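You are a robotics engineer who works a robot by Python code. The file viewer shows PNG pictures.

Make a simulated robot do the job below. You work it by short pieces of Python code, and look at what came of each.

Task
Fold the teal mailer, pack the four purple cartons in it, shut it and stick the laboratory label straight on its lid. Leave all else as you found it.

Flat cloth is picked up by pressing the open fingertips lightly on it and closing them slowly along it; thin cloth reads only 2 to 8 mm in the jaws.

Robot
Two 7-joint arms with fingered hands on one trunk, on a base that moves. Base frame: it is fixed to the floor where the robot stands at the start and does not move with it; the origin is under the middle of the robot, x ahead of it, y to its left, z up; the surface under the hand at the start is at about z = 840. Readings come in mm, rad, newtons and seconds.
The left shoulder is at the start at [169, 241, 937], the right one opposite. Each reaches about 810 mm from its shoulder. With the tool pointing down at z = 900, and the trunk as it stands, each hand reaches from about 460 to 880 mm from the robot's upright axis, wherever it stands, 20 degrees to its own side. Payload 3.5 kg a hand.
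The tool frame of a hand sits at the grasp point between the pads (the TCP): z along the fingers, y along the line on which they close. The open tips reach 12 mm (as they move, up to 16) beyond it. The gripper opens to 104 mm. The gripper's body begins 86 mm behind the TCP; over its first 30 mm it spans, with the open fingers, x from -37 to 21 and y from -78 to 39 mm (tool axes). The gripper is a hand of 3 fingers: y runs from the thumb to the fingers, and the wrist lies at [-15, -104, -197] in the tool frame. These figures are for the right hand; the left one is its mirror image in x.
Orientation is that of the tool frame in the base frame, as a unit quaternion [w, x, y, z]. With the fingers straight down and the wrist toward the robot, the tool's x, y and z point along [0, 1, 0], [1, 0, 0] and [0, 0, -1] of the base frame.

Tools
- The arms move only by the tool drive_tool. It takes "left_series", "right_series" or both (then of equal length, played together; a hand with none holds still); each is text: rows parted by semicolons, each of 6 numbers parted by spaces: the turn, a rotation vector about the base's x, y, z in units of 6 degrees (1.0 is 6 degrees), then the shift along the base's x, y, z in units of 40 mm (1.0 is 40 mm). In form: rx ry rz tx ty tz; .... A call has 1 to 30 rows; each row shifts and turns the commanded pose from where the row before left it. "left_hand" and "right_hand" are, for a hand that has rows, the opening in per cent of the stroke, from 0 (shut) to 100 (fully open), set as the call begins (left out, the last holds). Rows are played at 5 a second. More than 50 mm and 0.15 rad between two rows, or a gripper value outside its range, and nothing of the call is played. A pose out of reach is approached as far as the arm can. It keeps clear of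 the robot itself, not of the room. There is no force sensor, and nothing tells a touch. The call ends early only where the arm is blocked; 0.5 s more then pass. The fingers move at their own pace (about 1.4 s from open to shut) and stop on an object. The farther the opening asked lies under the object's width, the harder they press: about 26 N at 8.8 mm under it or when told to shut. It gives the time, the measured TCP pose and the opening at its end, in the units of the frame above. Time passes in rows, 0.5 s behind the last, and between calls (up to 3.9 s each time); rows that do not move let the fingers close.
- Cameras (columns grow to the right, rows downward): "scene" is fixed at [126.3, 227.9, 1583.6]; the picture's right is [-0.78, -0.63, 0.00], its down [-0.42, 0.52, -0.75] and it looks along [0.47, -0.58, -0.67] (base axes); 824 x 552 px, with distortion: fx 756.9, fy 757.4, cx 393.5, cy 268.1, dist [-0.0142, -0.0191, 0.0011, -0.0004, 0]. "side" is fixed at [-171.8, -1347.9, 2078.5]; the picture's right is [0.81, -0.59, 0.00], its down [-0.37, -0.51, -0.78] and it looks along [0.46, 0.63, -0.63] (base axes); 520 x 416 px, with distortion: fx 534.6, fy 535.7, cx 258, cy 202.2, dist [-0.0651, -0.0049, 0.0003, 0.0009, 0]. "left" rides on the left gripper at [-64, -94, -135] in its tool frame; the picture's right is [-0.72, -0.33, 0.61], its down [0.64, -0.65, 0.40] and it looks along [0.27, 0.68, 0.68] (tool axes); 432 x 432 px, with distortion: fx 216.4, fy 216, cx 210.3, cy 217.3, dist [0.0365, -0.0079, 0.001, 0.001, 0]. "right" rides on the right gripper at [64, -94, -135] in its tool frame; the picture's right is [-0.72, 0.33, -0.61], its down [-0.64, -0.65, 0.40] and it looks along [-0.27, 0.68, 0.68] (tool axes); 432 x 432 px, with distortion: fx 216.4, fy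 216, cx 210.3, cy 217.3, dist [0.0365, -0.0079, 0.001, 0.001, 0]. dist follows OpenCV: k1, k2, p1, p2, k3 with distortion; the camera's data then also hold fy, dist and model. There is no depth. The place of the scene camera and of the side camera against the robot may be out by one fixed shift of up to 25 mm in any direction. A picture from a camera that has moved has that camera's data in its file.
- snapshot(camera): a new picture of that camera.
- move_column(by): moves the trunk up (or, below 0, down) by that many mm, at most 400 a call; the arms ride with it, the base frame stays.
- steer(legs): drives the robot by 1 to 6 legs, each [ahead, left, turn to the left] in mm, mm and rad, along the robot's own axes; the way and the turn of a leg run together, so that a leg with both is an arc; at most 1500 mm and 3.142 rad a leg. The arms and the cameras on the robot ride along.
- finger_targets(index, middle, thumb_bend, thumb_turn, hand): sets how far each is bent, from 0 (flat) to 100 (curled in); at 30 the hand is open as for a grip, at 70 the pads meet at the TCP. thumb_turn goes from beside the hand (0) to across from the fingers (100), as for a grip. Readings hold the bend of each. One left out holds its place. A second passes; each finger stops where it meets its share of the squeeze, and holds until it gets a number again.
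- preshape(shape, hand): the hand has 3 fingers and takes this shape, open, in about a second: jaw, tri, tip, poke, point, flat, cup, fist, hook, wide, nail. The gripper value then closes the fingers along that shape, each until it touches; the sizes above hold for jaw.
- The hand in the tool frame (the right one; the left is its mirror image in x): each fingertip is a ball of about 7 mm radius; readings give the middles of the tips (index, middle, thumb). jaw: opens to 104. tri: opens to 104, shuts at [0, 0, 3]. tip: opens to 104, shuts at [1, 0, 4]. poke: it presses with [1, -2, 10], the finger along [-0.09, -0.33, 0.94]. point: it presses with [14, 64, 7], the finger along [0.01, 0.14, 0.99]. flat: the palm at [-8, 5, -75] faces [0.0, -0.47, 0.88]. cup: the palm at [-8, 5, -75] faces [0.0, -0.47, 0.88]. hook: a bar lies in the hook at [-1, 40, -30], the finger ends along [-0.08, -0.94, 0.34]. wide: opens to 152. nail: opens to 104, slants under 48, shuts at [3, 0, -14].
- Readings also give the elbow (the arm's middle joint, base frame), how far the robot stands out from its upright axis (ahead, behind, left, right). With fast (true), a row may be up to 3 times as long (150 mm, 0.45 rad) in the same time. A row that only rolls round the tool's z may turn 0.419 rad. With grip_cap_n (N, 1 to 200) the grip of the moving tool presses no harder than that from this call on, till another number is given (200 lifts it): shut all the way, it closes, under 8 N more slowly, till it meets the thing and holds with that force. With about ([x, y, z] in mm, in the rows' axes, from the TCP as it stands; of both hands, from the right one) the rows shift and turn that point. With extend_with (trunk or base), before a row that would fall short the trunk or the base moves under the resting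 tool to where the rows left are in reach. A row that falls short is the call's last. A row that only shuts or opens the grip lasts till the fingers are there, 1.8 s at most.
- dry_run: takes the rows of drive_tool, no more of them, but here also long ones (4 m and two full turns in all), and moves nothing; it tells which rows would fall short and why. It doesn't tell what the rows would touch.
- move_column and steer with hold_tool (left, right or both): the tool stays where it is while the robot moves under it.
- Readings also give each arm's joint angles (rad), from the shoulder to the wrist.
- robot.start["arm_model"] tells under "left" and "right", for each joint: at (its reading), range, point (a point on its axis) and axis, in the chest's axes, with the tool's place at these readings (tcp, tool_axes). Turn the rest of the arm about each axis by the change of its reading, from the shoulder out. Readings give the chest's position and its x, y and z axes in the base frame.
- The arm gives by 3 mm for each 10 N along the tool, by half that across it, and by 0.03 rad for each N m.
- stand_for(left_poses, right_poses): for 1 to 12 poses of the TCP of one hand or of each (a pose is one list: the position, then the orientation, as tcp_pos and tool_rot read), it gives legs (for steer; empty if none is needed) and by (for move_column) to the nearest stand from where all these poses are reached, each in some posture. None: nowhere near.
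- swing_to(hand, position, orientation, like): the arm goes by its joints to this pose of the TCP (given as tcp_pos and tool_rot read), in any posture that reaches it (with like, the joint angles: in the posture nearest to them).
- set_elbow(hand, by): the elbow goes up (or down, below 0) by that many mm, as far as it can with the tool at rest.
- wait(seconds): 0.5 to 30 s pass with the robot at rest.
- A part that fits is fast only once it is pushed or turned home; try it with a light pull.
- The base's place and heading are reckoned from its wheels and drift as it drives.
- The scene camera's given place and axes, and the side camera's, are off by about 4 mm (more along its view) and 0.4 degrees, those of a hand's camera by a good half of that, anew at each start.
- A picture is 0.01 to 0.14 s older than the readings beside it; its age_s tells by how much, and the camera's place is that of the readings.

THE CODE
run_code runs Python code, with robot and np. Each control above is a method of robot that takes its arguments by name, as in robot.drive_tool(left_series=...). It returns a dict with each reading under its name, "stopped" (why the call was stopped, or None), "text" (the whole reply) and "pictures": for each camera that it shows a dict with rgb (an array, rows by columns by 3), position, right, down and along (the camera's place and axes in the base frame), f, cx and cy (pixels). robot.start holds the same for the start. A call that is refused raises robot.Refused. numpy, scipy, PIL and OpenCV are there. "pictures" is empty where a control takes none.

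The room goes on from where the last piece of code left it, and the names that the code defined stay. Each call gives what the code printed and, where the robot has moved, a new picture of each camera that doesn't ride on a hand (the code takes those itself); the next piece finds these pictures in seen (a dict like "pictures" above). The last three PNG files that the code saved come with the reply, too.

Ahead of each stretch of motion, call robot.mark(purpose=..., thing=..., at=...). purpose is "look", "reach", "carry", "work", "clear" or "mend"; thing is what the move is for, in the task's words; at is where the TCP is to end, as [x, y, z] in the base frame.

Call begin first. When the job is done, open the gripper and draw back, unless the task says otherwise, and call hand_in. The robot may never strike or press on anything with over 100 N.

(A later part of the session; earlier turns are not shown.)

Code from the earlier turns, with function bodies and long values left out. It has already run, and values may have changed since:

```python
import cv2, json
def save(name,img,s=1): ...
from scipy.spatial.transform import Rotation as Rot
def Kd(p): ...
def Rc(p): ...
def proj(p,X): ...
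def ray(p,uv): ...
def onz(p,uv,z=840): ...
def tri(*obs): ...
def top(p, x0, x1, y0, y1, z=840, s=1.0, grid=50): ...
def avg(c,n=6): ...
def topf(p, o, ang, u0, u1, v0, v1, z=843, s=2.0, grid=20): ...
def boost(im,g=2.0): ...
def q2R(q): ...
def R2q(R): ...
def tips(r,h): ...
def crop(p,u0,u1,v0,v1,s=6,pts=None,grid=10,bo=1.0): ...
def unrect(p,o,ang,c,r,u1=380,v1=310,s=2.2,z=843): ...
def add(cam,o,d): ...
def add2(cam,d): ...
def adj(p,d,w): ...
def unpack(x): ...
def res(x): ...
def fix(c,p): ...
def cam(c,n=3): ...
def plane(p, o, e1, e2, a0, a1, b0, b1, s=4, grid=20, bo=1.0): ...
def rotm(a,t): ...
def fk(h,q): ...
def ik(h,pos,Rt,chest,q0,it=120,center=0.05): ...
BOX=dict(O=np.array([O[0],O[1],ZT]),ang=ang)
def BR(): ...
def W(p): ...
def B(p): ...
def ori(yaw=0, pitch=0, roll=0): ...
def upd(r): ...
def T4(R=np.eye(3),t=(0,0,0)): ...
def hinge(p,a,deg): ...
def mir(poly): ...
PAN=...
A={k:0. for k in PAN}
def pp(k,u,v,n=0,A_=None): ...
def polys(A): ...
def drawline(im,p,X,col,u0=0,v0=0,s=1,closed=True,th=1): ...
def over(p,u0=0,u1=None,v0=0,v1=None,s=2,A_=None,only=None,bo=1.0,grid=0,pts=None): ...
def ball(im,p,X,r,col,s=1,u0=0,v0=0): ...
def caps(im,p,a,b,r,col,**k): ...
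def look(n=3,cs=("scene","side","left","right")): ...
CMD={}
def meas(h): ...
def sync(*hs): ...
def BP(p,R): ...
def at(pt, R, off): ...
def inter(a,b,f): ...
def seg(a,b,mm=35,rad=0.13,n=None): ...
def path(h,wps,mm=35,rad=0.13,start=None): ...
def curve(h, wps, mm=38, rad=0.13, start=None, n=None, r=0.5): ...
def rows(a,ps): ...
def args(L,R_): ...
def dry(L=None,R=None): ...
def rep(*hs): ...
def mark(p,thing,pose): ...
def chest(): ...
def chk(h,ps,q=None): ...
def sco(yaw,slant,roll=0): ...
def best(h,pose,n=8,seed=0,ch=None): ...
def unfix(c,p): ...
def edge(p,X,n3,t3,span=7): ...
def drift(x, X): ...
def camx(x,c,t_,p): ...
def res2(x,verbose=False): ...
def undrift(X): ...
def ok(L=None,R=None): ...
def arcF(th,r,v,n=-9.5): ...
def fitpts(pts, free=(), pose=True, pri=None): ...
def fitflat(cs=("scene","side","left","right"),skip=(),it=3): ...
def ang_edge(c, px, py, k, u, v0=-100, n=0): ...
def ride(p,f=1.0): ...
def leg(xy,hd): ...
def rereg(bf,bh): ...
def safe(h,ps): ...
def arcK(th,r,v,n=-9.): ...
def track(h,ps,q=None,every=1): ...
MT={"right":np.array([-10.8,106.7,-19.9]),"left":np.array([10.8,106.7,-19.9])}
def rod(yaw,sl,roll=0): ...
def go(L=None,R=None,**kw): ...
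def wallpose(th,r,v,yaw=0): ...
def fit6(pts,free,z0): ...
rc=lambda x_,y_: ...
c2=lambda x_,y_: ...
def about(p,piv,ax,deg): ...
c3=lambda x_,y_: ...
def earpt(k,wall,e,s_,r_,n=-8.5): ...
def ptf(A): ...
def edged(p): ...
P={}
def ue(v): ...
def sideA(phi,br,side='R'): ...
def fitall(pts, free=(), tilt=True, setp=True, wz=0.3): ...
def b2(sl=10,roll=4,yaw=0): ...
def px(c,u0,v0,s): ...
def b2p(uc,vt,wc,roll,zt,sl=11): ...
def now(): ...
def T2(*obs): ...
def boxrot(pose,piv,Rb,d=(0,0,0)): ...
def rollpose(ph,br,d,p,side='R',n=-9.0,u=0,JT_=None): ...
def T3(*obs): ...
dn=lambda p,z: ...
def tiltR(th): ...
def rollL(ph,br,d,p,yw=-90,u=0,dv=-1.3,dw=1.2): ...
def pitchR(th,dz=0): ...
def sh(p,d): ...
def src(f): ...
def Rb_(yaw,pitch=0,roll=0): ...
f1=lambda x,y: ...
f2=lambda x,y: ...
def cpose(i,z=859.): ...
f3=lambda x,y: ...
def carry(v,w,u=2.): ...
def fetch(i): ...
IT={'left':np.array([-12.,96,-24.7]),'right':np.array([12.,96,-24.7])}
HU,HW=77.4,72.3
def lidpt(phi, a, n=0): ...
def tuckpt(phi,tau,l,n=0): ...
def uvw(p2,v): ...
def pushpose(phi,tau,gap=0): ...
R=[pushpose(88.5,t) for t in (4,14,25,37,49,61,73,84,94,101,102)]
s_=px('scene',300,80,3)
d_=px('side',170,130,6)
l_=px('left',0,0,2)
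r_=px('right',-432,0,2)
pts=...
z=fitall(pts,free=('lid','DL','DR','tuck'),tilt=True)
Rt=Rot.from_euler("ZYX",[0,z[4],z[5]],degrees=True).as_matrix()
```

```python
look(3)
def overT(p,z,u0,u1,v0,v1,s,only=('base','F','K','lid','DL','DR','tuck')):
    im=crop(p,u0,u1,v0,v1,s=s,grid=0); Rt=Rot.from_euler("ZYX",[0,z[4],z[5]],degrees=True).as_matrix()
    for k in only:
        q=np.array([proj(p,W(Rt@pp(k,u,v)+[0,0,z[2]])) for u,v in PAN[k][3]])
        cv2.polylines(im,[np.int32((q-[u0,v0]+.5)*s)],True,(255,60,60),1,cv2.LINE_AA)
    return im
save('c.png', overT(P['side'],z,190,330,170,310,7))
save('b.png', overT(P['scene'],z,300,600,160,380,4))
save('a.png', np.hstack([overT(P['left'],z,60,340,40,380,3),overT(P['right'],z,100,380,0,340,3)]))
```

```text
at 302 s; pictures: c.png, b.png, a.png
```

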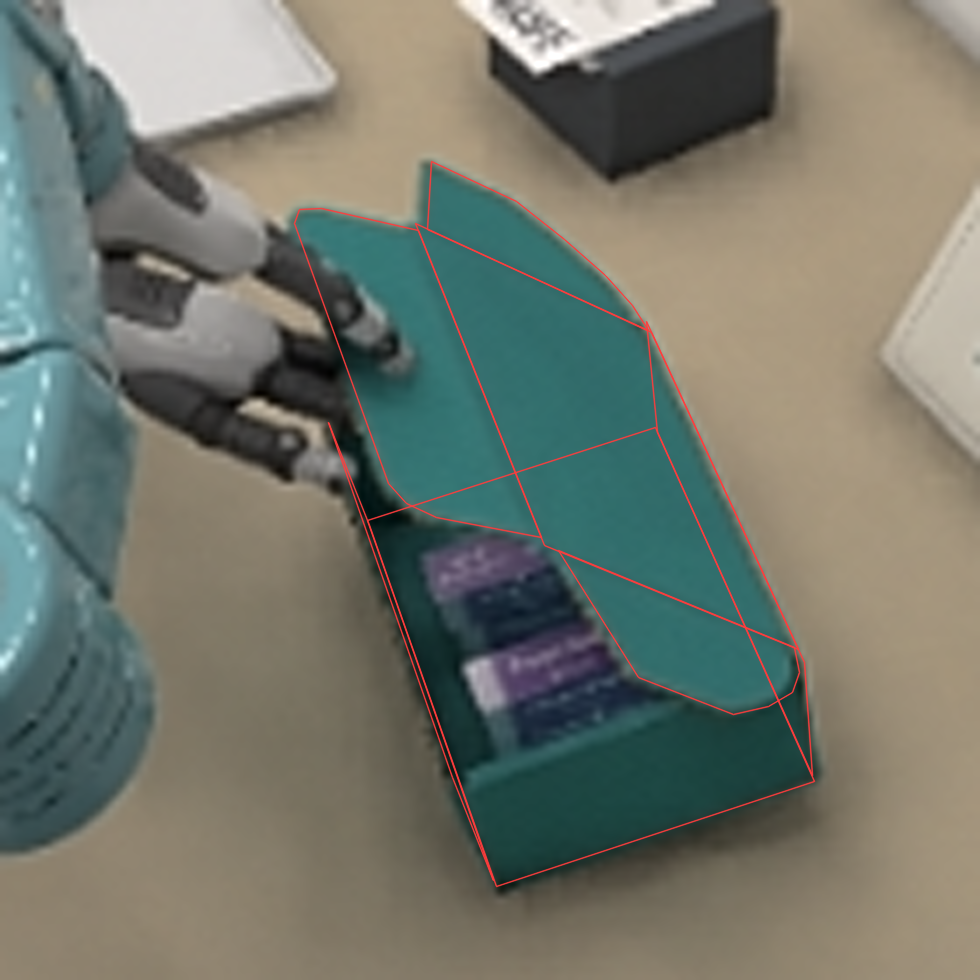

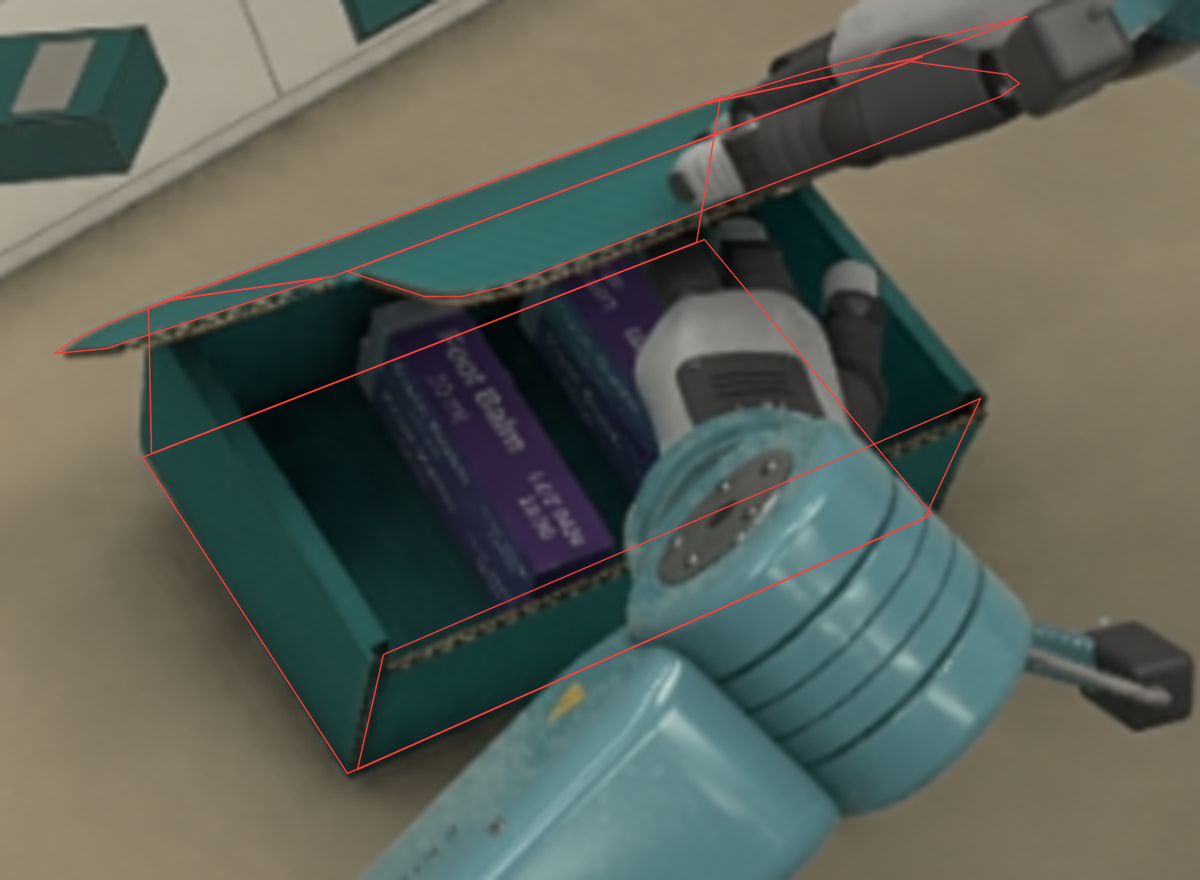

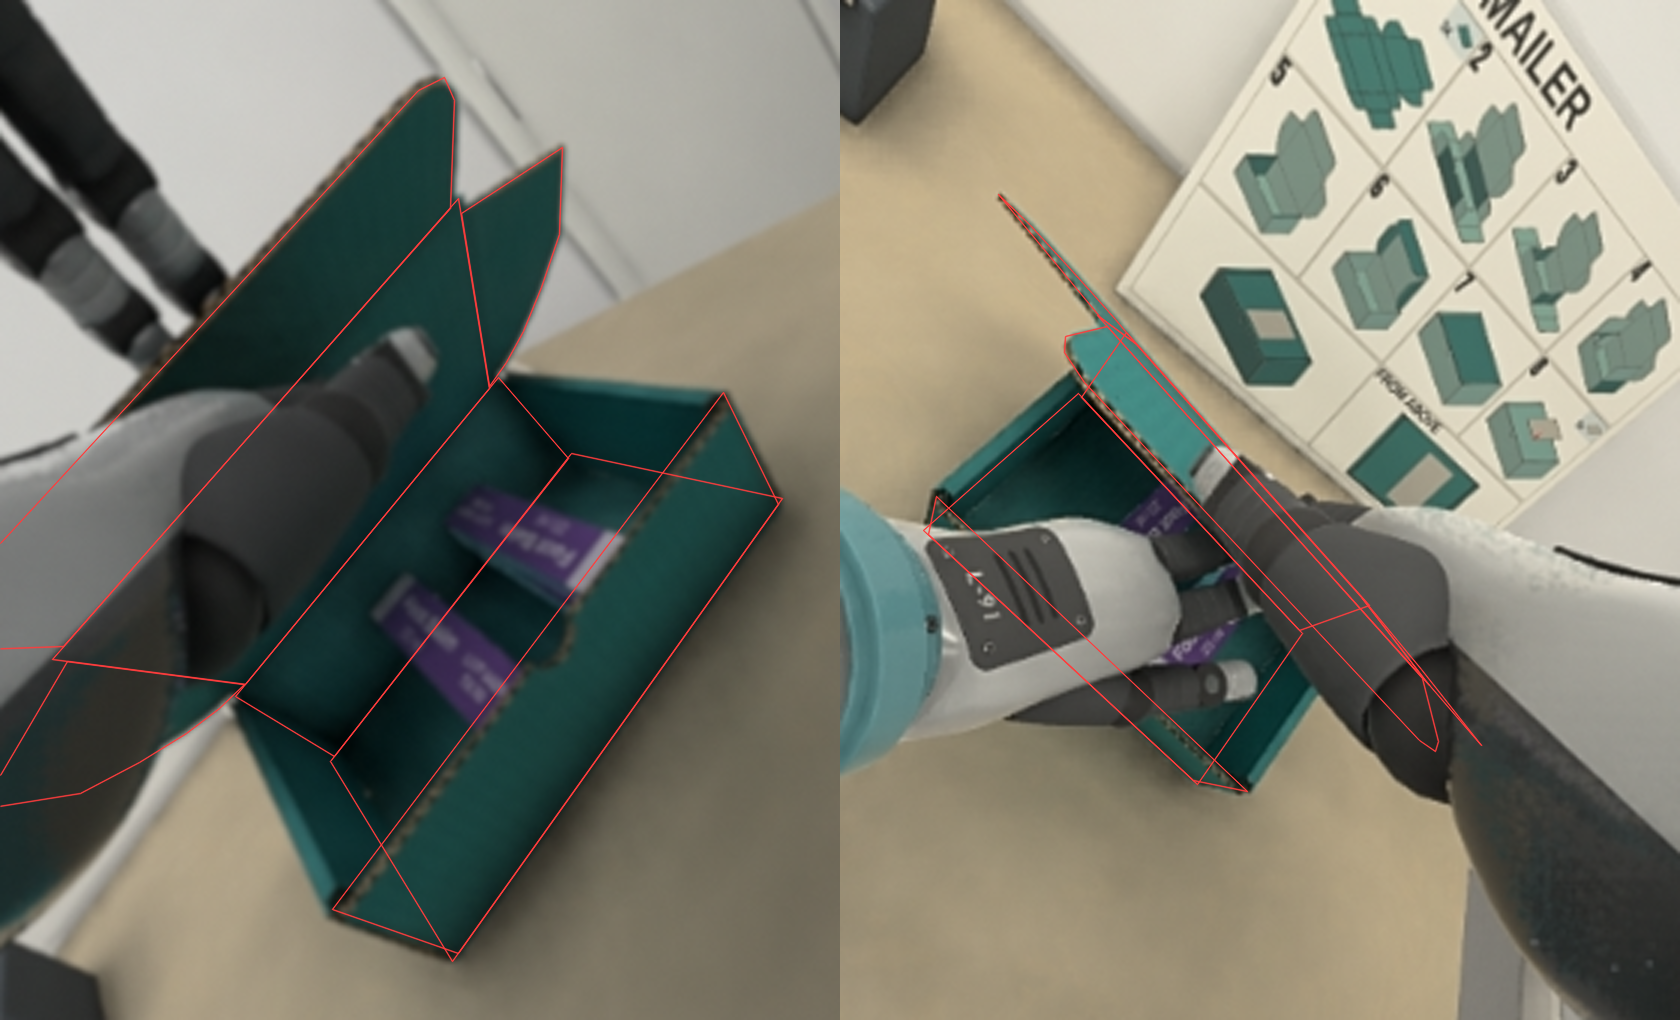

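```python
sync('left','right')
RRn=BR().T@CMD['right'][1]
mt=MT['right']
R1=[at((u,-6,w),RRn,mt) for u,w in ((-76,215),(-62,216),(-46,219),(-28,232),(-6,249),(18,264))]
preR=at((70,-215,155),rod(35,22),IT['right']); preL=at((70,215,155),rod(-35,22),IT['left'])
R2=curve('right',[at((38,-25,305),RRn,mt),at((45,-190,300),rod(25,38),mt),preR],mm=40,start=R1[-1])
R=R1+R2
pl=CMD['left']
L=[pl]*4+curve('left',[at((-45,150,172),rod(-30,19),MT['left']),at((0,235,165),rod(-35,22),IT['left']),preL],n=len(R)-4)
for a_,b_ in zip(L,R): print(B(a_[0]+a_[1]@IT['left']).round(),B(b_[0]+b_[1]@mt).round())
track('left',L,every=5); track('right',R,every=5)
mark('mend',"teal mailer",preR)
go(L,R)
look(3)
A.update(lid=20,tuck=3)
save('c.png', over(P['side'],190,330,150,310,s=6))
save('b.png', over(P['scene'],260,600,50,380,s=3))
save('a.png', np.hstack([over(P['left'],s=2),over(P['right'],s=2)]))
```

```text
[-61. -21. 170.] [-76.  -6. 215.]
[-61. -21. 170.] [-62.  -6. 216.]
[-61. -21. 170.] [-46.  -6. 219.]
[-61. -21. 170.] [-28.  -6. 232.]
[-62.   4. 170.] [ -6.  -6. 249.]
[-63.  30. 171.] [ 18.  -6. 264.]
[-63.  55. 171.] [ 32. -24. 292.]
[-63.  81. 172.] [ 39. -54. 301.]
[-61. 106. 172.] [ 43. -85. 303.]
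[-57. 131. 172.] [  44. -115.  302.]
[-49. 155. 171.] [  47. -144.  297.]
[-38. 178. 170.] [  51. -170.  285.]
[-23. 199. 168.] [  58. -190.  265.]
[ -5. 216. 166.] [  66. -203.  239.]
[ 18. 226. 162.] [  75. -212.  211.]
[ 44. 222. 159.] [  84. -219.  182.]
[ 70. 215. 155.] [  93. -227.  153.]
0 0 0.00 mg0.24 [ 1.18  0.52 -0.94  2.27  0.42 -1.51  0.88] el [-308.  352.  114.] wr [-277.  111.  252.]
5 0 0.00 mg0.18 [ 1.32  0.81 -1.04  2.33  0.62 -1.31  0.96] el [-330.  425.  167.] wr [-274.  167.  258.]
10 0 0.00 mg0.30 [ 1.31  1.27 -0.97  2.22  1.11 -0.88  0.52] el [-428.  510.  220.] wr [-245.  305.  271.]
15 0 0.00 mg0.87 [ 1.36  1.11 -0.94  1.65  1.51 -0.89 -0.14] el [-389.  487.  208.] wr [-137.  382.  269.]
16 0 0.00 mg0.98 [ 1.38  1.02 -0.94  1.53  1.49 -0.91 -0.18] el [-366.  470.  201.] wr [-111.  375.  266.]
0 0 0.00 mg0.40 [ 2.23  0.21 -1.49  1.69  1.57 -1.6   1.38] el [-300. -293.  387.] wr [-248.  -21.  430.]
5 0 0.00 mg0.43 [ 2.27  0.05 -1.53  1.12  1.6  -1.58  0.98] el [-301. -244.  398.] wr [-154.  -21.  479.]
10 0 0.00 mg0.55 [ 2.18  0.55 -1.4   1.38  1.56 -1.46  0.49] el [-326. -390.  364.] wr [-143. -216.  484.]
15 0 0.00 mg1.03 [ 1.67  0.87 -1.2   1.48  1.5  -0.96 -0.05] el [-366. -470.  240.] wr [-119. -357.  308.]
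16 0 0.00 mg1.09 [ 1.55  0.87 -1.15  1.43  1.54 -0.85 -0.2 ] el [-370. -470.  217.] wr [-111. -375.  265.]
t 305.7 ["left joints allow a turn about the tool's z of: [1.222, -2.967]", "right joints allow a turn about the tool's z of: [2.618, -0.873]"]
left tcp(box) [  5.15 276.3  108.3 ] err [-1.72  2.44  3.5 ] rot [-0.22 -0.25  0.08] open 0.1 flat bend [0.0, 0.0, 71.0, 0.0] 
   tips(box) [[67.9, 217.8, 158.8], [90.3, 230.1, 157.1], [14.7, 220.2, 169.2]] tips(tool) [[-12.1, 95.7, -24.6], [10.8, 106.1, -19.8], [-40.6, 55.5, -47.2]] 
   q [1.18, 0.906, -0.585, 1.539, 1.34, -1.087, -0.215] elbow [-358.66  454.45  163.7 ]
right tcp(box) [   6.83 -275.41  104.1 ] err [-0.04 -1.55 -0.7 ] rot [-0.19  0.68 -0.28] open 96.2 flat bend [1.0, 0.0, 70.0, 0.0] 
   tips(box) [[70.7, -216.3, 153.7], [92.8, -229.3, 150.1], [17.9, -218.5, 165.3]] tips(tool) [[12.4, 96.2, -25.0], [-10.9, 105.7, -18.8], [40.7, 56.2, -47.9]] 
   q [1.618, 0.887, -1.26, 1.419, 1.593, -0.82, -0.199] elbow [-368.86 -469.8   229.2 ]
at 306 s; pictures: scene, side, c.png, b.png, a.png
```

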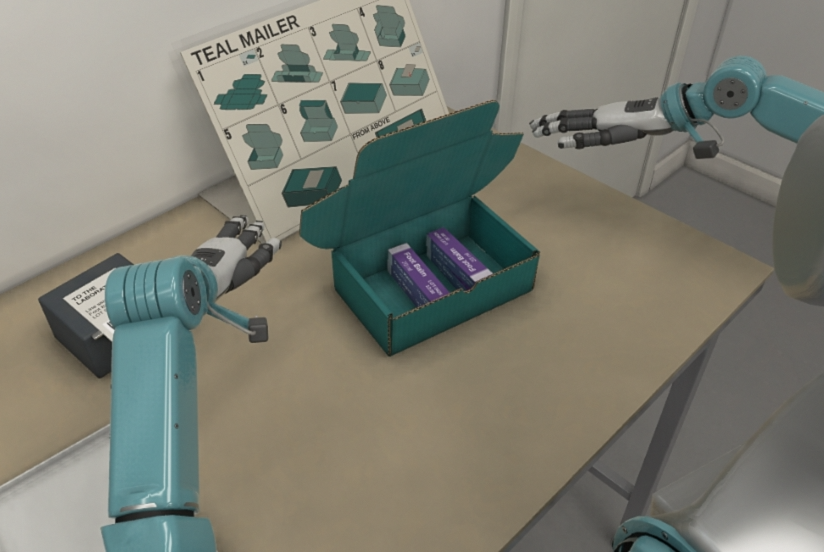

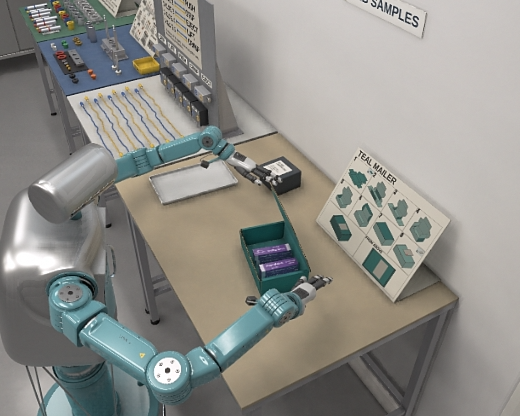

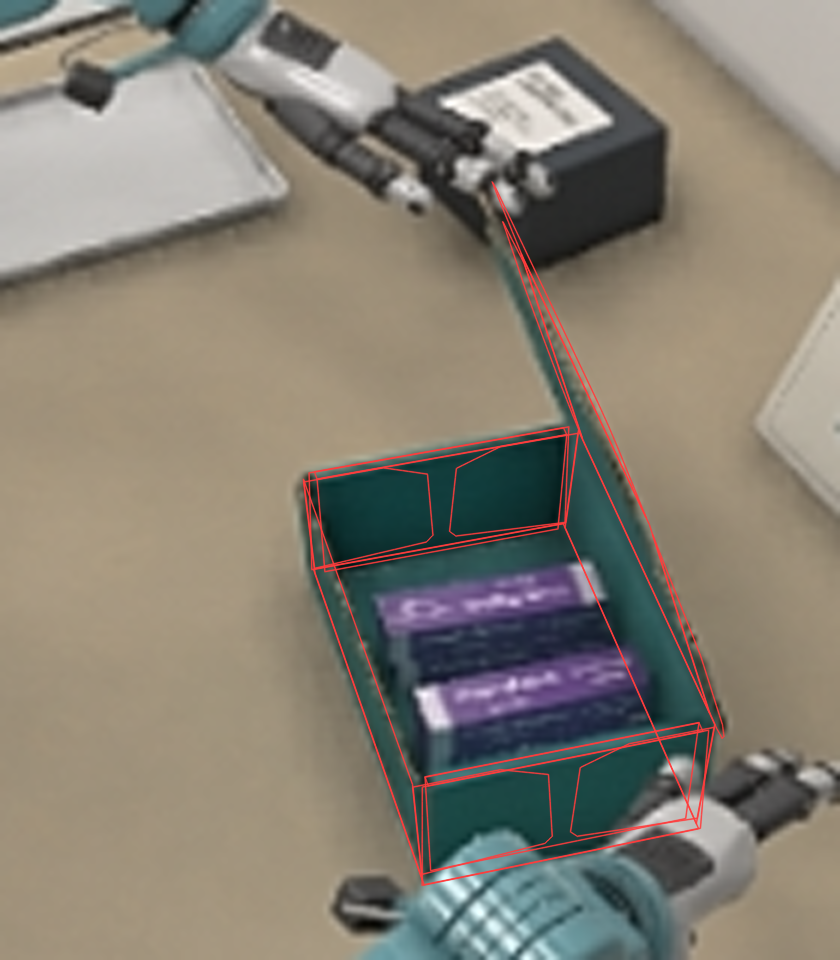

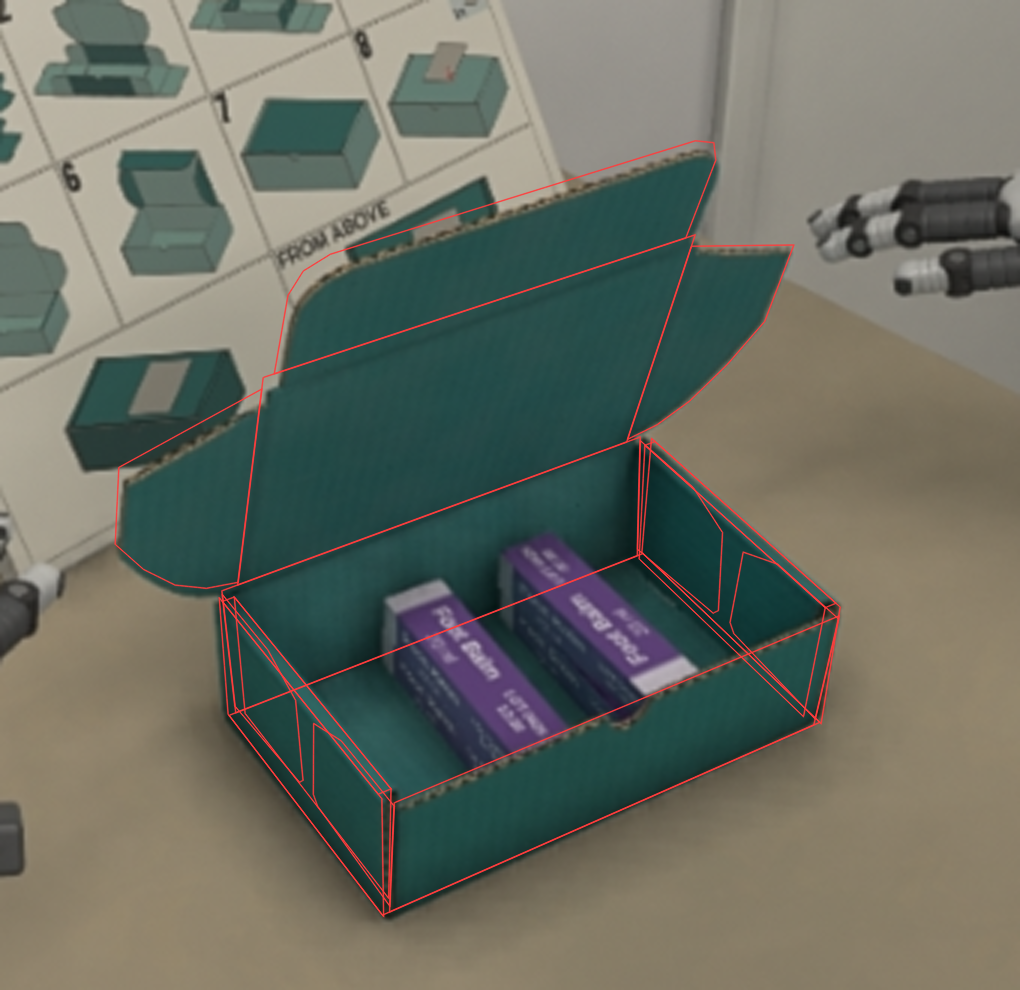

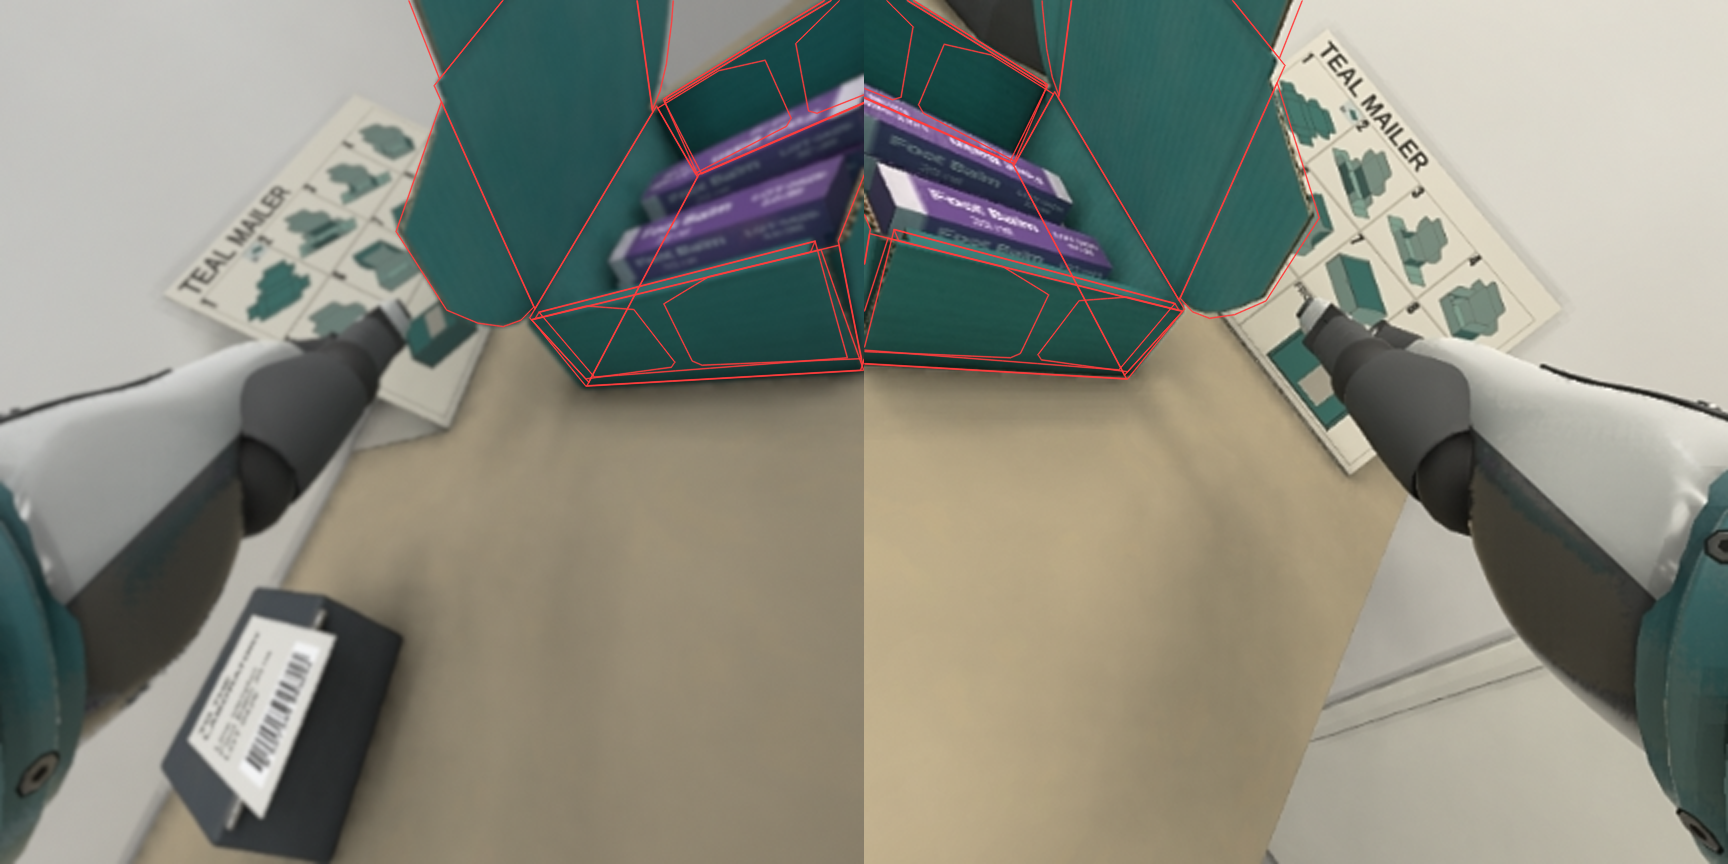

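```python
PL4=P['left']
s_=px('scene',260,50,3); d_=px('side',190,150,6); l_=px('left',0,0,2); r_=px('right',-432,0,2)
pts=[s_('base',-72,117.5,0,385,914),s_('base',-72,-117.5,0,820,723),s_('F',-143,114,0,395,807),s_('F',-143,-114,0,839,617),s_('K',143,-114,0,640,436),s_('K',143,114,0,219,594),
 s_('DL',256,168,0,122,484),s_('DL',205,168,0,116,555),s_('DR',256,-168,0,791,250),s_('DR',205,-168,0,762,324),s_('lid',284,106,0,268,391),s_('lid',284,-106,0,699,243),s_('tuck',349,-85,0,698,152),s_('tuck',349,85,0,338,266),
 d_('F',-143,114,0,299,481),d_('base',-72,-117.5,0,422,880),d_('base',72,-117.5,0,700,822),
 l_('DL',256,168,0,401,227),l_('DL',205,168,0,448,306),l_('lid',284,106,0,437,82),l_('K',143,114,0,532,319),l_('base',72,117.5,0,587,387),
 r_('DR',256,-168,0,1313,213),r_('DR',205,-168,0,1264,295),r_('lid',284,-106,0,1277,62),r_('K',143,-114,0,1183,308),r_('base',72,-117.5,0,1127,379)]
A.update(F=86,K=85.6,DL=0,DR=2)
z=fitall(pts,free=('lid','DL','DR','tuck'),tilt=False)
for k,u,v in (('lid',143,0),('lid',284,0),('tuck',349,0),('DL',256,168),('DL',233,168),('DR',256,-168),('DR',233,-168)): print(k,u,v,pp(k,u,v).round(1))
print(T3(('left',)+l_('',0,0,0,401,227)[-2:],('scene',)+s_('',0,0,0,122,484)[-2:]),T3(('right',)+r_('',0,0,0,1313,213)[-2:],('scene',)+s_('',0,0,0,791,250)[-2:]))
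rep('left','right')
save('a.png', np.hstack([over(P['left'],170,432,0,220,s=3),over(P['right'],0,262,0,220,s=3)]))
```

```text
d [-1.  1.  0.] yaw/pitch/roll [ 0.5 -0.   0. ] {'lid': 21.6, 'DL': -0.3, 'DR': 1.4, 'tuck': 2.9}
res [('scDL', [0.0, -1.8]), ('leDL', [0.6, 1.6]), ('leDL', [1.4, 2.4]), ('lelid', [1.9, -0.4]), ('riDR', [-0.5, 1.8])]
{'O': array([ 555.3 , -411.06,  840.  ]), 'ang': np.float64(-0.3616179871262395)}
lid 143 0 [77.4  0.  72.3]
lid 284 0 [ 35.8   0.  207. ]
tuck 349 0 [ 13.5   0.  268.1]
DL 256 168 [ 44.4 168.  180.3]
DL 233 168 [ 51.2 168.  158.4]
DR 256 -168 [  42.6 -168.   179.8]
DR 233 -168 [  49.4 -168.   157.8]
(array([ 39. , 170.8, 182.4]), ([0.403135827400049, 0.4031358274000563],)) (array([  42.7, -166.7,  179.8]), ([0.20371115437458956, 0.2037111543747589],))
left tcp(box) [  8.68 275.23 108.3 ] err [-1.7   2.46  3.5 ] rot [-0.23 -0.25  0.08] open 0.1 flat bend [0.0, 0.0, 71.0, 0.0] 
   tips(box) [[70.9, 216.1, 158.8], [93.4, 228.2, 157.1], [17.7, 219.0, 169.2]] tips(tool) [[-12.1, 95.7, -24.6], [10.8, 106.1, -19.8], [-40.6, 55.5, -47.2]] 
   q [1.18, 0.906, -0.585, 1.539, 1.34, -1.087, -0.215] elbow [-353.46  456.75  163.7 ]
right tcp(box) [   5.24 -276.46  104.1 ] err [-0.05 -1.55 -0.7 ] rot [-0.18  0.69 -0.28] open 96.2 flat bend [1.0, 0.0, 70.0, 0.0] 
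   tips(box) [[69.7, -218.0, 153.7], [91.7, -231.1, 150.1], [16.9, -219.7, 165.3]] tips(tool) [[12.4, 96.2, -25.0], [-10.9, 105.7, -18.8], [40.7, 56.2, -47.9]] 
   q [1.618, 0.887, -1.26, 1.419, 1.593, -0.82, -0.199] elbow [-372.23 -467.36  229.2 ]
at 306 s; pictures: a.png
```

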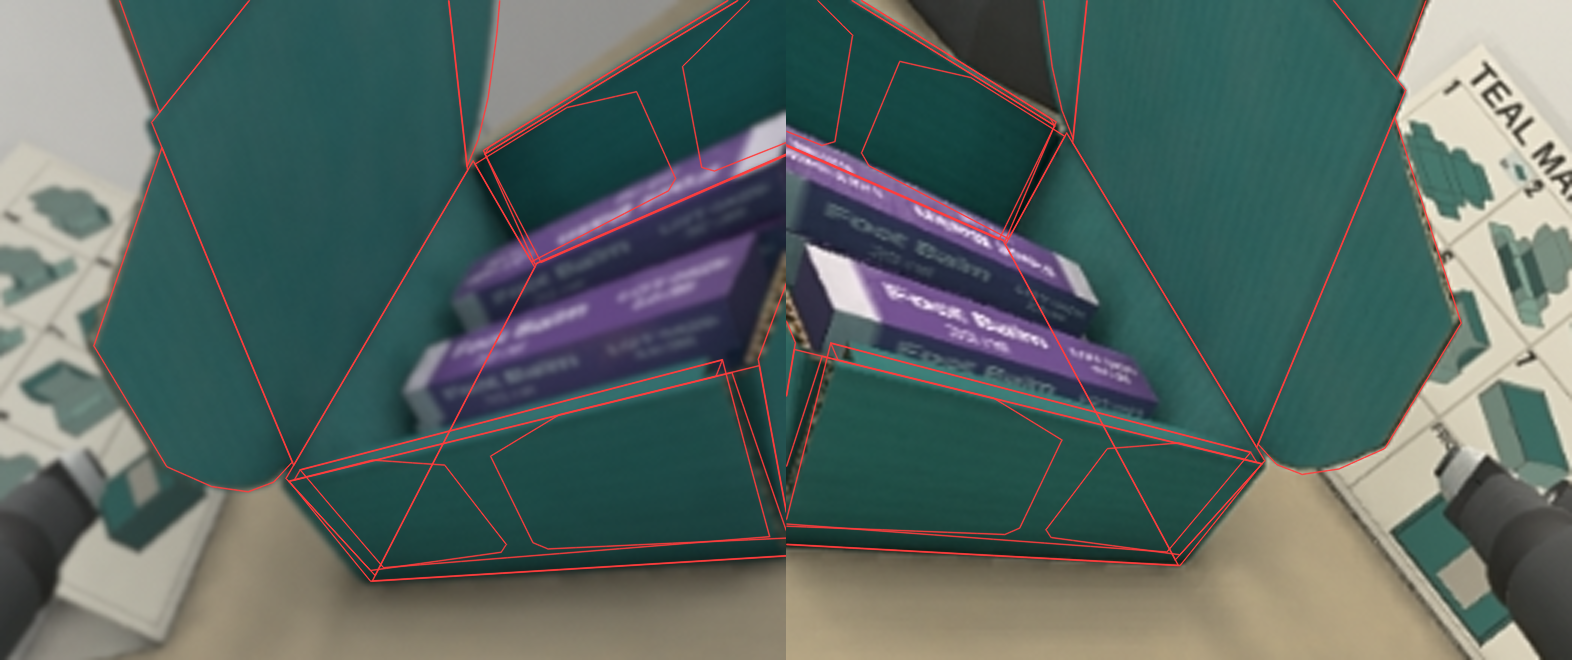

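```python
save('b.png', np.hstack([plane(P['scene'],W([0,0,44.]),BR()@np.array([0,-1.,0]),BR()@np.array([1.,0,0]),-120,120,-80,90,s=3,grid=10),plane(P['side'],W([0,0,44.]),BR()@np.array([0,-1.,0]),BR()@np.array([1.,0,0]),-120,120,-80,90,s=3,grid=10)]))
sync('left','right')
def flapax(sg,phi,de):
    f=np.radians(phi);d=np.radians(de)
    ea=np.array([-np.cos(f),0,np.sin(f)]); ni=np.array([-np.sin(f),0,-np.cos(f)]); ev=np.array([0,sg,0.])
    return np.array([HU,sg*106,HW]),ea,np.cos(d)*ev+np.sin(d)*ni,np.sin(d)*ev-np.cos(d)*ni
def clap(h,phi,de,chi,gap=0,sl=20,s=19,a=92):
    sg=1 if h=='left' else -1
    o,ea,eb,no=flapax(sg,phi,de); E=o+a*ea+62*eb
    c=np.radians(chi); t=np.radians(sl); d=np.array([np.cos(c)*np.cos(t),-sg*np.sin(c)*np.cos(t),-np.sin(t)])
    n=np.cross(ea,d); n*=np.sign(n[1]*sg)/np.linalg.norm(n)
    tip=E+s*d+(7.8+gap)*n
    k=(tip-o)@no
    if k<8.5+gap: tip=tip+(8.5+gap-k)*no
    return at(tip,rod(-sg*chi,sl),IT[h])
seq=[(72.8,0,35,20),(72.8,0,35,7),(72,0,34,1),(69,2,31,0),(66.5,4,28,0),(68,10,24,-.5),(71,18,21,-1),(74,27,20,-1),(77,37,20,-1),(79,46,20,-1)]
L=[clap('left',*q) for q in seq]; R=[clap('right',*q) for q in seq]
for a_ in L: print(B(a_[0]+a_[1]@IT['left']).round(1),B(a_[0]+a_[1]@np.array([-40.6,55.5,-47.2])).round())
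mark('work',"mailer's dust flaps",L[-1])
go(L,R)
look(3)
A.update(lid=94.4-79,DL=46,DR=46)
save('c.png', over(P['scene'],260,600,50,380,s=3))
save('a.png', np.hstack([over(P['left'],s=2),over(P['right'],s=2)]))
```

```text
[ 82.  178.9 159. ] [ 28. 182. 168.]
[ 74.  169.  156.5] [ 20. 172. 165.]
[ 69.1 164.8 155. ] [ 15. 167. 164.]
[ 62.2 164.9 152.6] [  8. 164. 162.]
[ 56.6 165.8 150.2] [  3. 162. 159.]
[ 52.6 166.1 148.4] [ -1. 158. 157.]
[ 48.7 164.7 147.5] [ -4. 154. 156.]
[ 44.3 161.4 147.2] [ -8. 150. 156.]
[ 39.6 155.7 147.6] [-13. 144. 157.]
[ 35.3 149.3 148.1] [-17. 138. 157.]
t 308.2 ["left joints allow a turn about the tool's z of: [3.316, -2.443]", "right joints allow a turn about the tool's z of: [2.618, -2.967]"]
left tcp(box) [-38.45 188.98  92.1 ] err [ 0.74 -0.19 -2.83] rot [-0.46  0.07  0.87] open 96.0 flat bend [0.0, 0.0, 71.0, 0.0] 
   tips(box) [[35.7, 149.8, 145.7], [54.7, 168.5, 143.8], [-15.6, 138.6, 154.5]] tips(tool) [[-13.1, 95.4, -25.1], [10.8, 106.1, -19.8], [-40.6, 55.5, -47.2]] 
   q [1.061, 0.853, -0.661, 2.014, 0.744, -1.196, 0.574] elbow [-360.22  442.97  130.8 ]
right tcp(box) [ -37.46 -190.41   93.7 ] err [ 1.73 -1.24 -1.23] rot [ 0.44  0.35 -1.08] open 96.2 flat bend [0.0, 0.0, 70.0, 0.0] 
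   tips(box) [[38.7, -154.2, 150.5], [56.0, -170.4, 143.8], [-13.7, -139.9, 156.9]] tips(tool) [[10.1, 97.1, -28.4], [-10.9, 105.7, -18.8], [40.7, 56.2, -47.9]] 
   q [1.583, 0.867, -1.325, 1.885, 0.848, -0.929, 0.791] elbow [-370.65 -465.9   220.3 ]
at 309 s; pictures: scene, side, b.png, c.png, a.png
```

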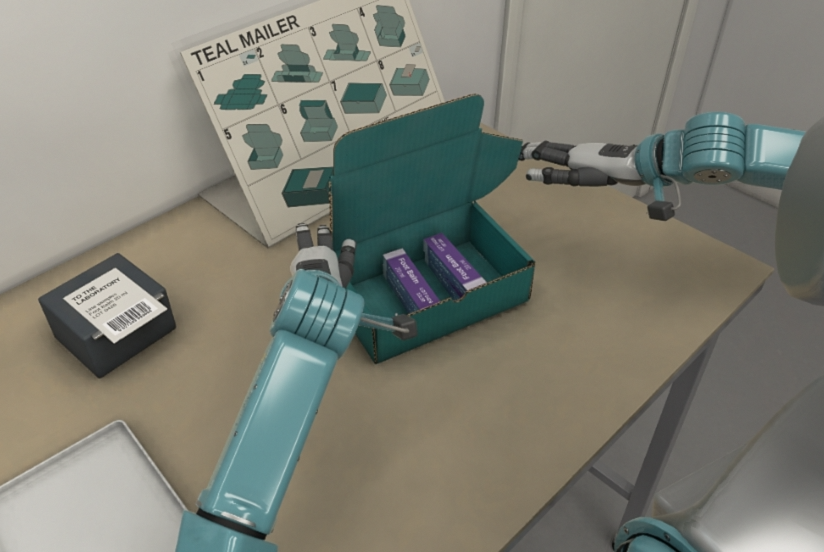

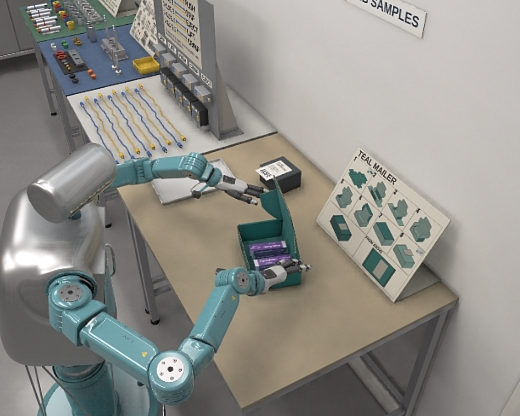

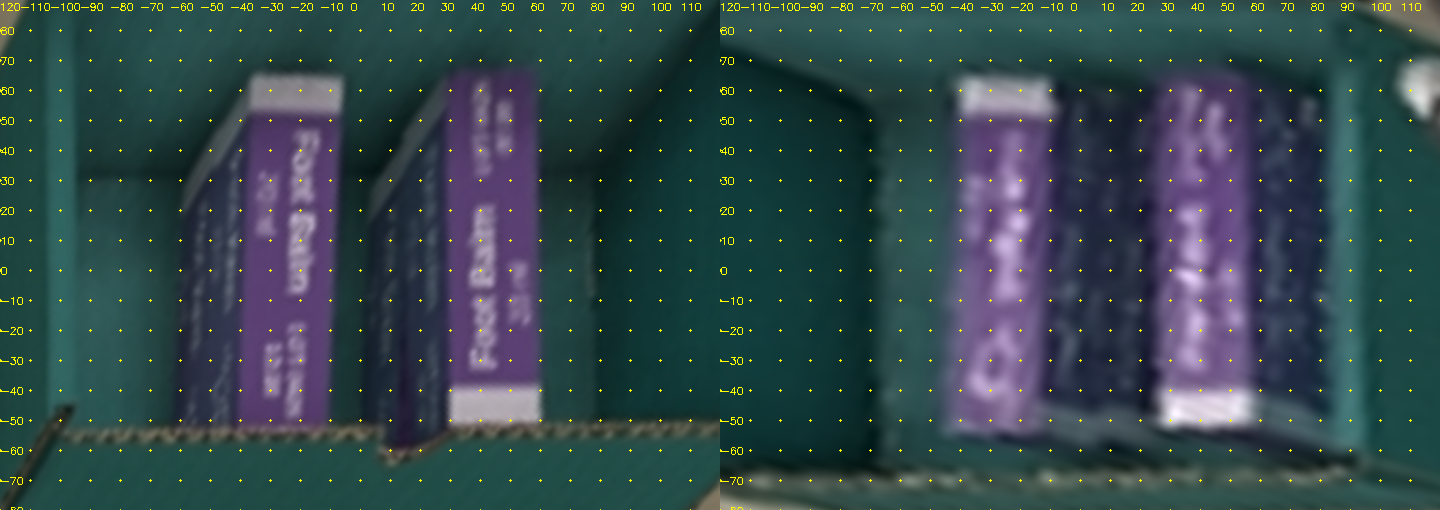

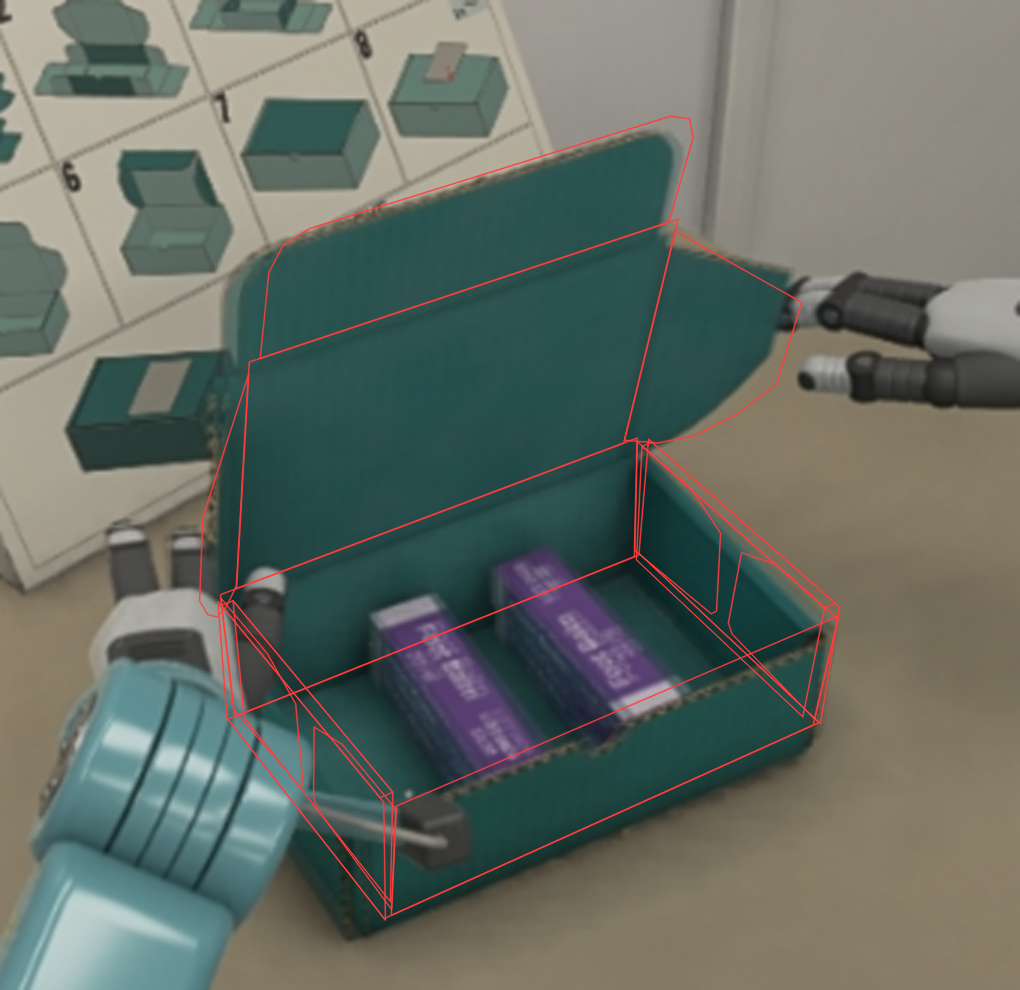

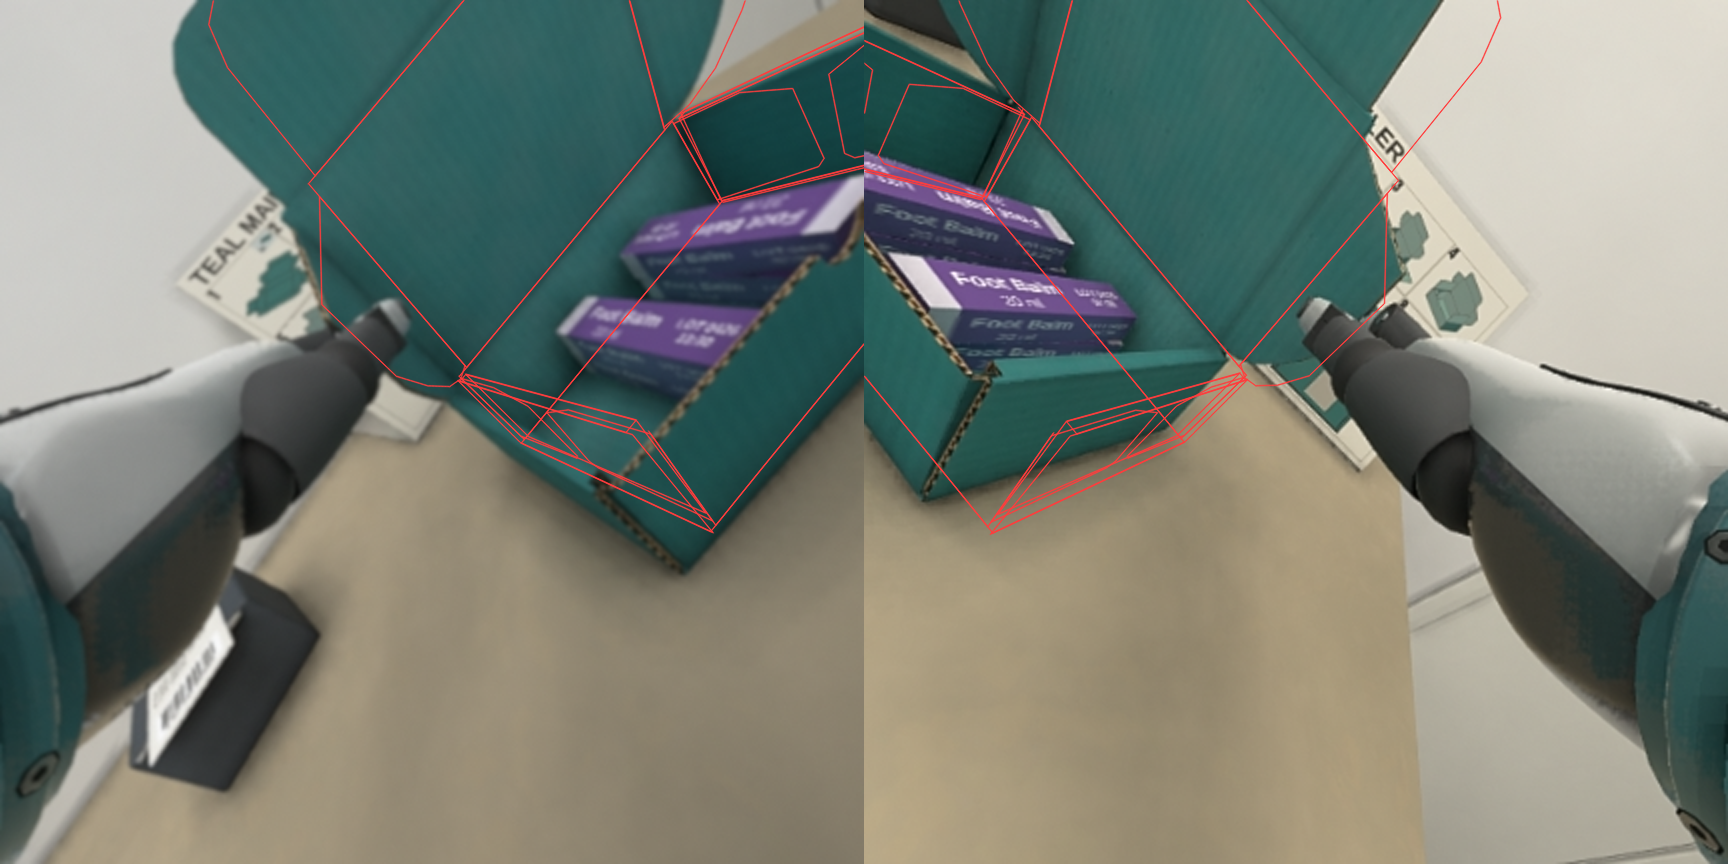

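```python
s_=px('scene',260,50,3); l_=px('left',0,0,2); r_=px('right',-432,0,2)
pts=[s_('base',-72,117.5,0,350,938),s_('base',-72,-117.5,0,811,745),s_('F',-143,-114,0,829,644),s_('K',143,-114,0,636,453),
 s_('DR',256,-168,0,793,272),s_('DR',205,-168,0,771,350),s_('lid',284,-106,0,666,229),s_('tuck',349,-85,0,650,131),s_('DL',256,168,0,211,455),
 l_('K',143,114,0,447,398),l_('base',-72,117.5,0,684,573),l_('F',-143,114,0,603,487),l_('lid',284,106,0,279,217),l_('K',143,-114,0,672,122),
 r_('DR',256,-168,0,1402,276),r_('lid',284,-106,0,1372,118),r_('K',143,-114,0,1228,352),r_('base',-72,-117.5,0,925,500),r_('F',-143,-114,0,988,378),r_('base',72,-117.5,0,1170,430)]
A.update(DL=58,DR=25)
z=fitall(pts,free=('lid','DL','DR','tuck'),tilt=True)
rep('left','right')
save('c.png', overT(P['scene'],z,260,600,50,380,3))
save('a.png', np.hstack([overT(P['left'],z,60,400,0,320,2.5 and 3),overT(P['right'],z,0,340,0,320,3)]))
save('b.png', overT(P['side'],z,200,330,150,310,6))
```

```text
d [-8.6 16.4  3.5] yaw/pitch/roll [-3.4 -0.1 -1.8] {'lid': 15.7, 'DL': 66.5, 'DR': 18.0, 'tuck': 3.5}
res [('scbase', [-2.1, 0.5]), ('scbase', [-1.9, 0.7]), ('scF', [-3.0, -0.9]), ('scDR', [-1.6, 0.2]), ('scDR', [-1.4, 1.5]), ('sclid', [-1.4, 1.8]), ('scDL', [0.0, 30.0]), ('leK', [-0.0, -3.0]), ('lebase', [0.1, -1.5]), ('leF', [4.0, -2.5]), ('lelid', [1.4, -2.0]), ('leK', [1.0, -2.1]), ('rilid', [1.9, 2.0]), ('riF', [-6.7, -2.2]), ('ribase', [-2.2, -0.9])]
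{'O': array([ 553.08, -392.69,  840.  ]), 'ang': np.float64(-0.42118163335406367)}
left tcp(box) [-40.09 170.5   92.1 ] err [ 0.75 -0.14 -2.83] rot [-0.47  0.05  0.87] open 96.0 flat bend [0.0, 0.0, 71.0, 0.0] 
   tips(box) [[36.3, 135.8, 145.7], [54.1, 155.6, 143.8], [-14.3, 121.6, 154.5]] tips(tool) [[-13.1, 95.4, -25.1], [10.8, 106.1, -19.8], [-40.6, 55.5, -47.2]] 
   q [1.061, 0.853, -0.661, 2.014, 0.744, -1.196, 0.574] elbow [-376.41  404.89  130.8 ]
right tcp(box) [ -16.52 -208.15   93.7 ] err [ 1.8  -1.14 -1.23] rot [ 0.41  0.38 -1.08] open 96.2 flat bend [0.0, 0.0, 70.0, 0.0] 
   tips(box) [[57.3, -167.5, 150.5], [75.6, -182.6, 143.8], [4.2, -156.3, 156.9]] tips(tool) [[10.1, 97.1, -28.4], [-10.9, 105.7, -18.8], [40.7, 56.2, -47.9]] 
   q [1.583, 0.867, -1.325, 1.885, 0.848, -0.929, 0.791] elbow [-332.71 -502.99  220.3 ]
at 309 s; pictures: c.png, b.png
```

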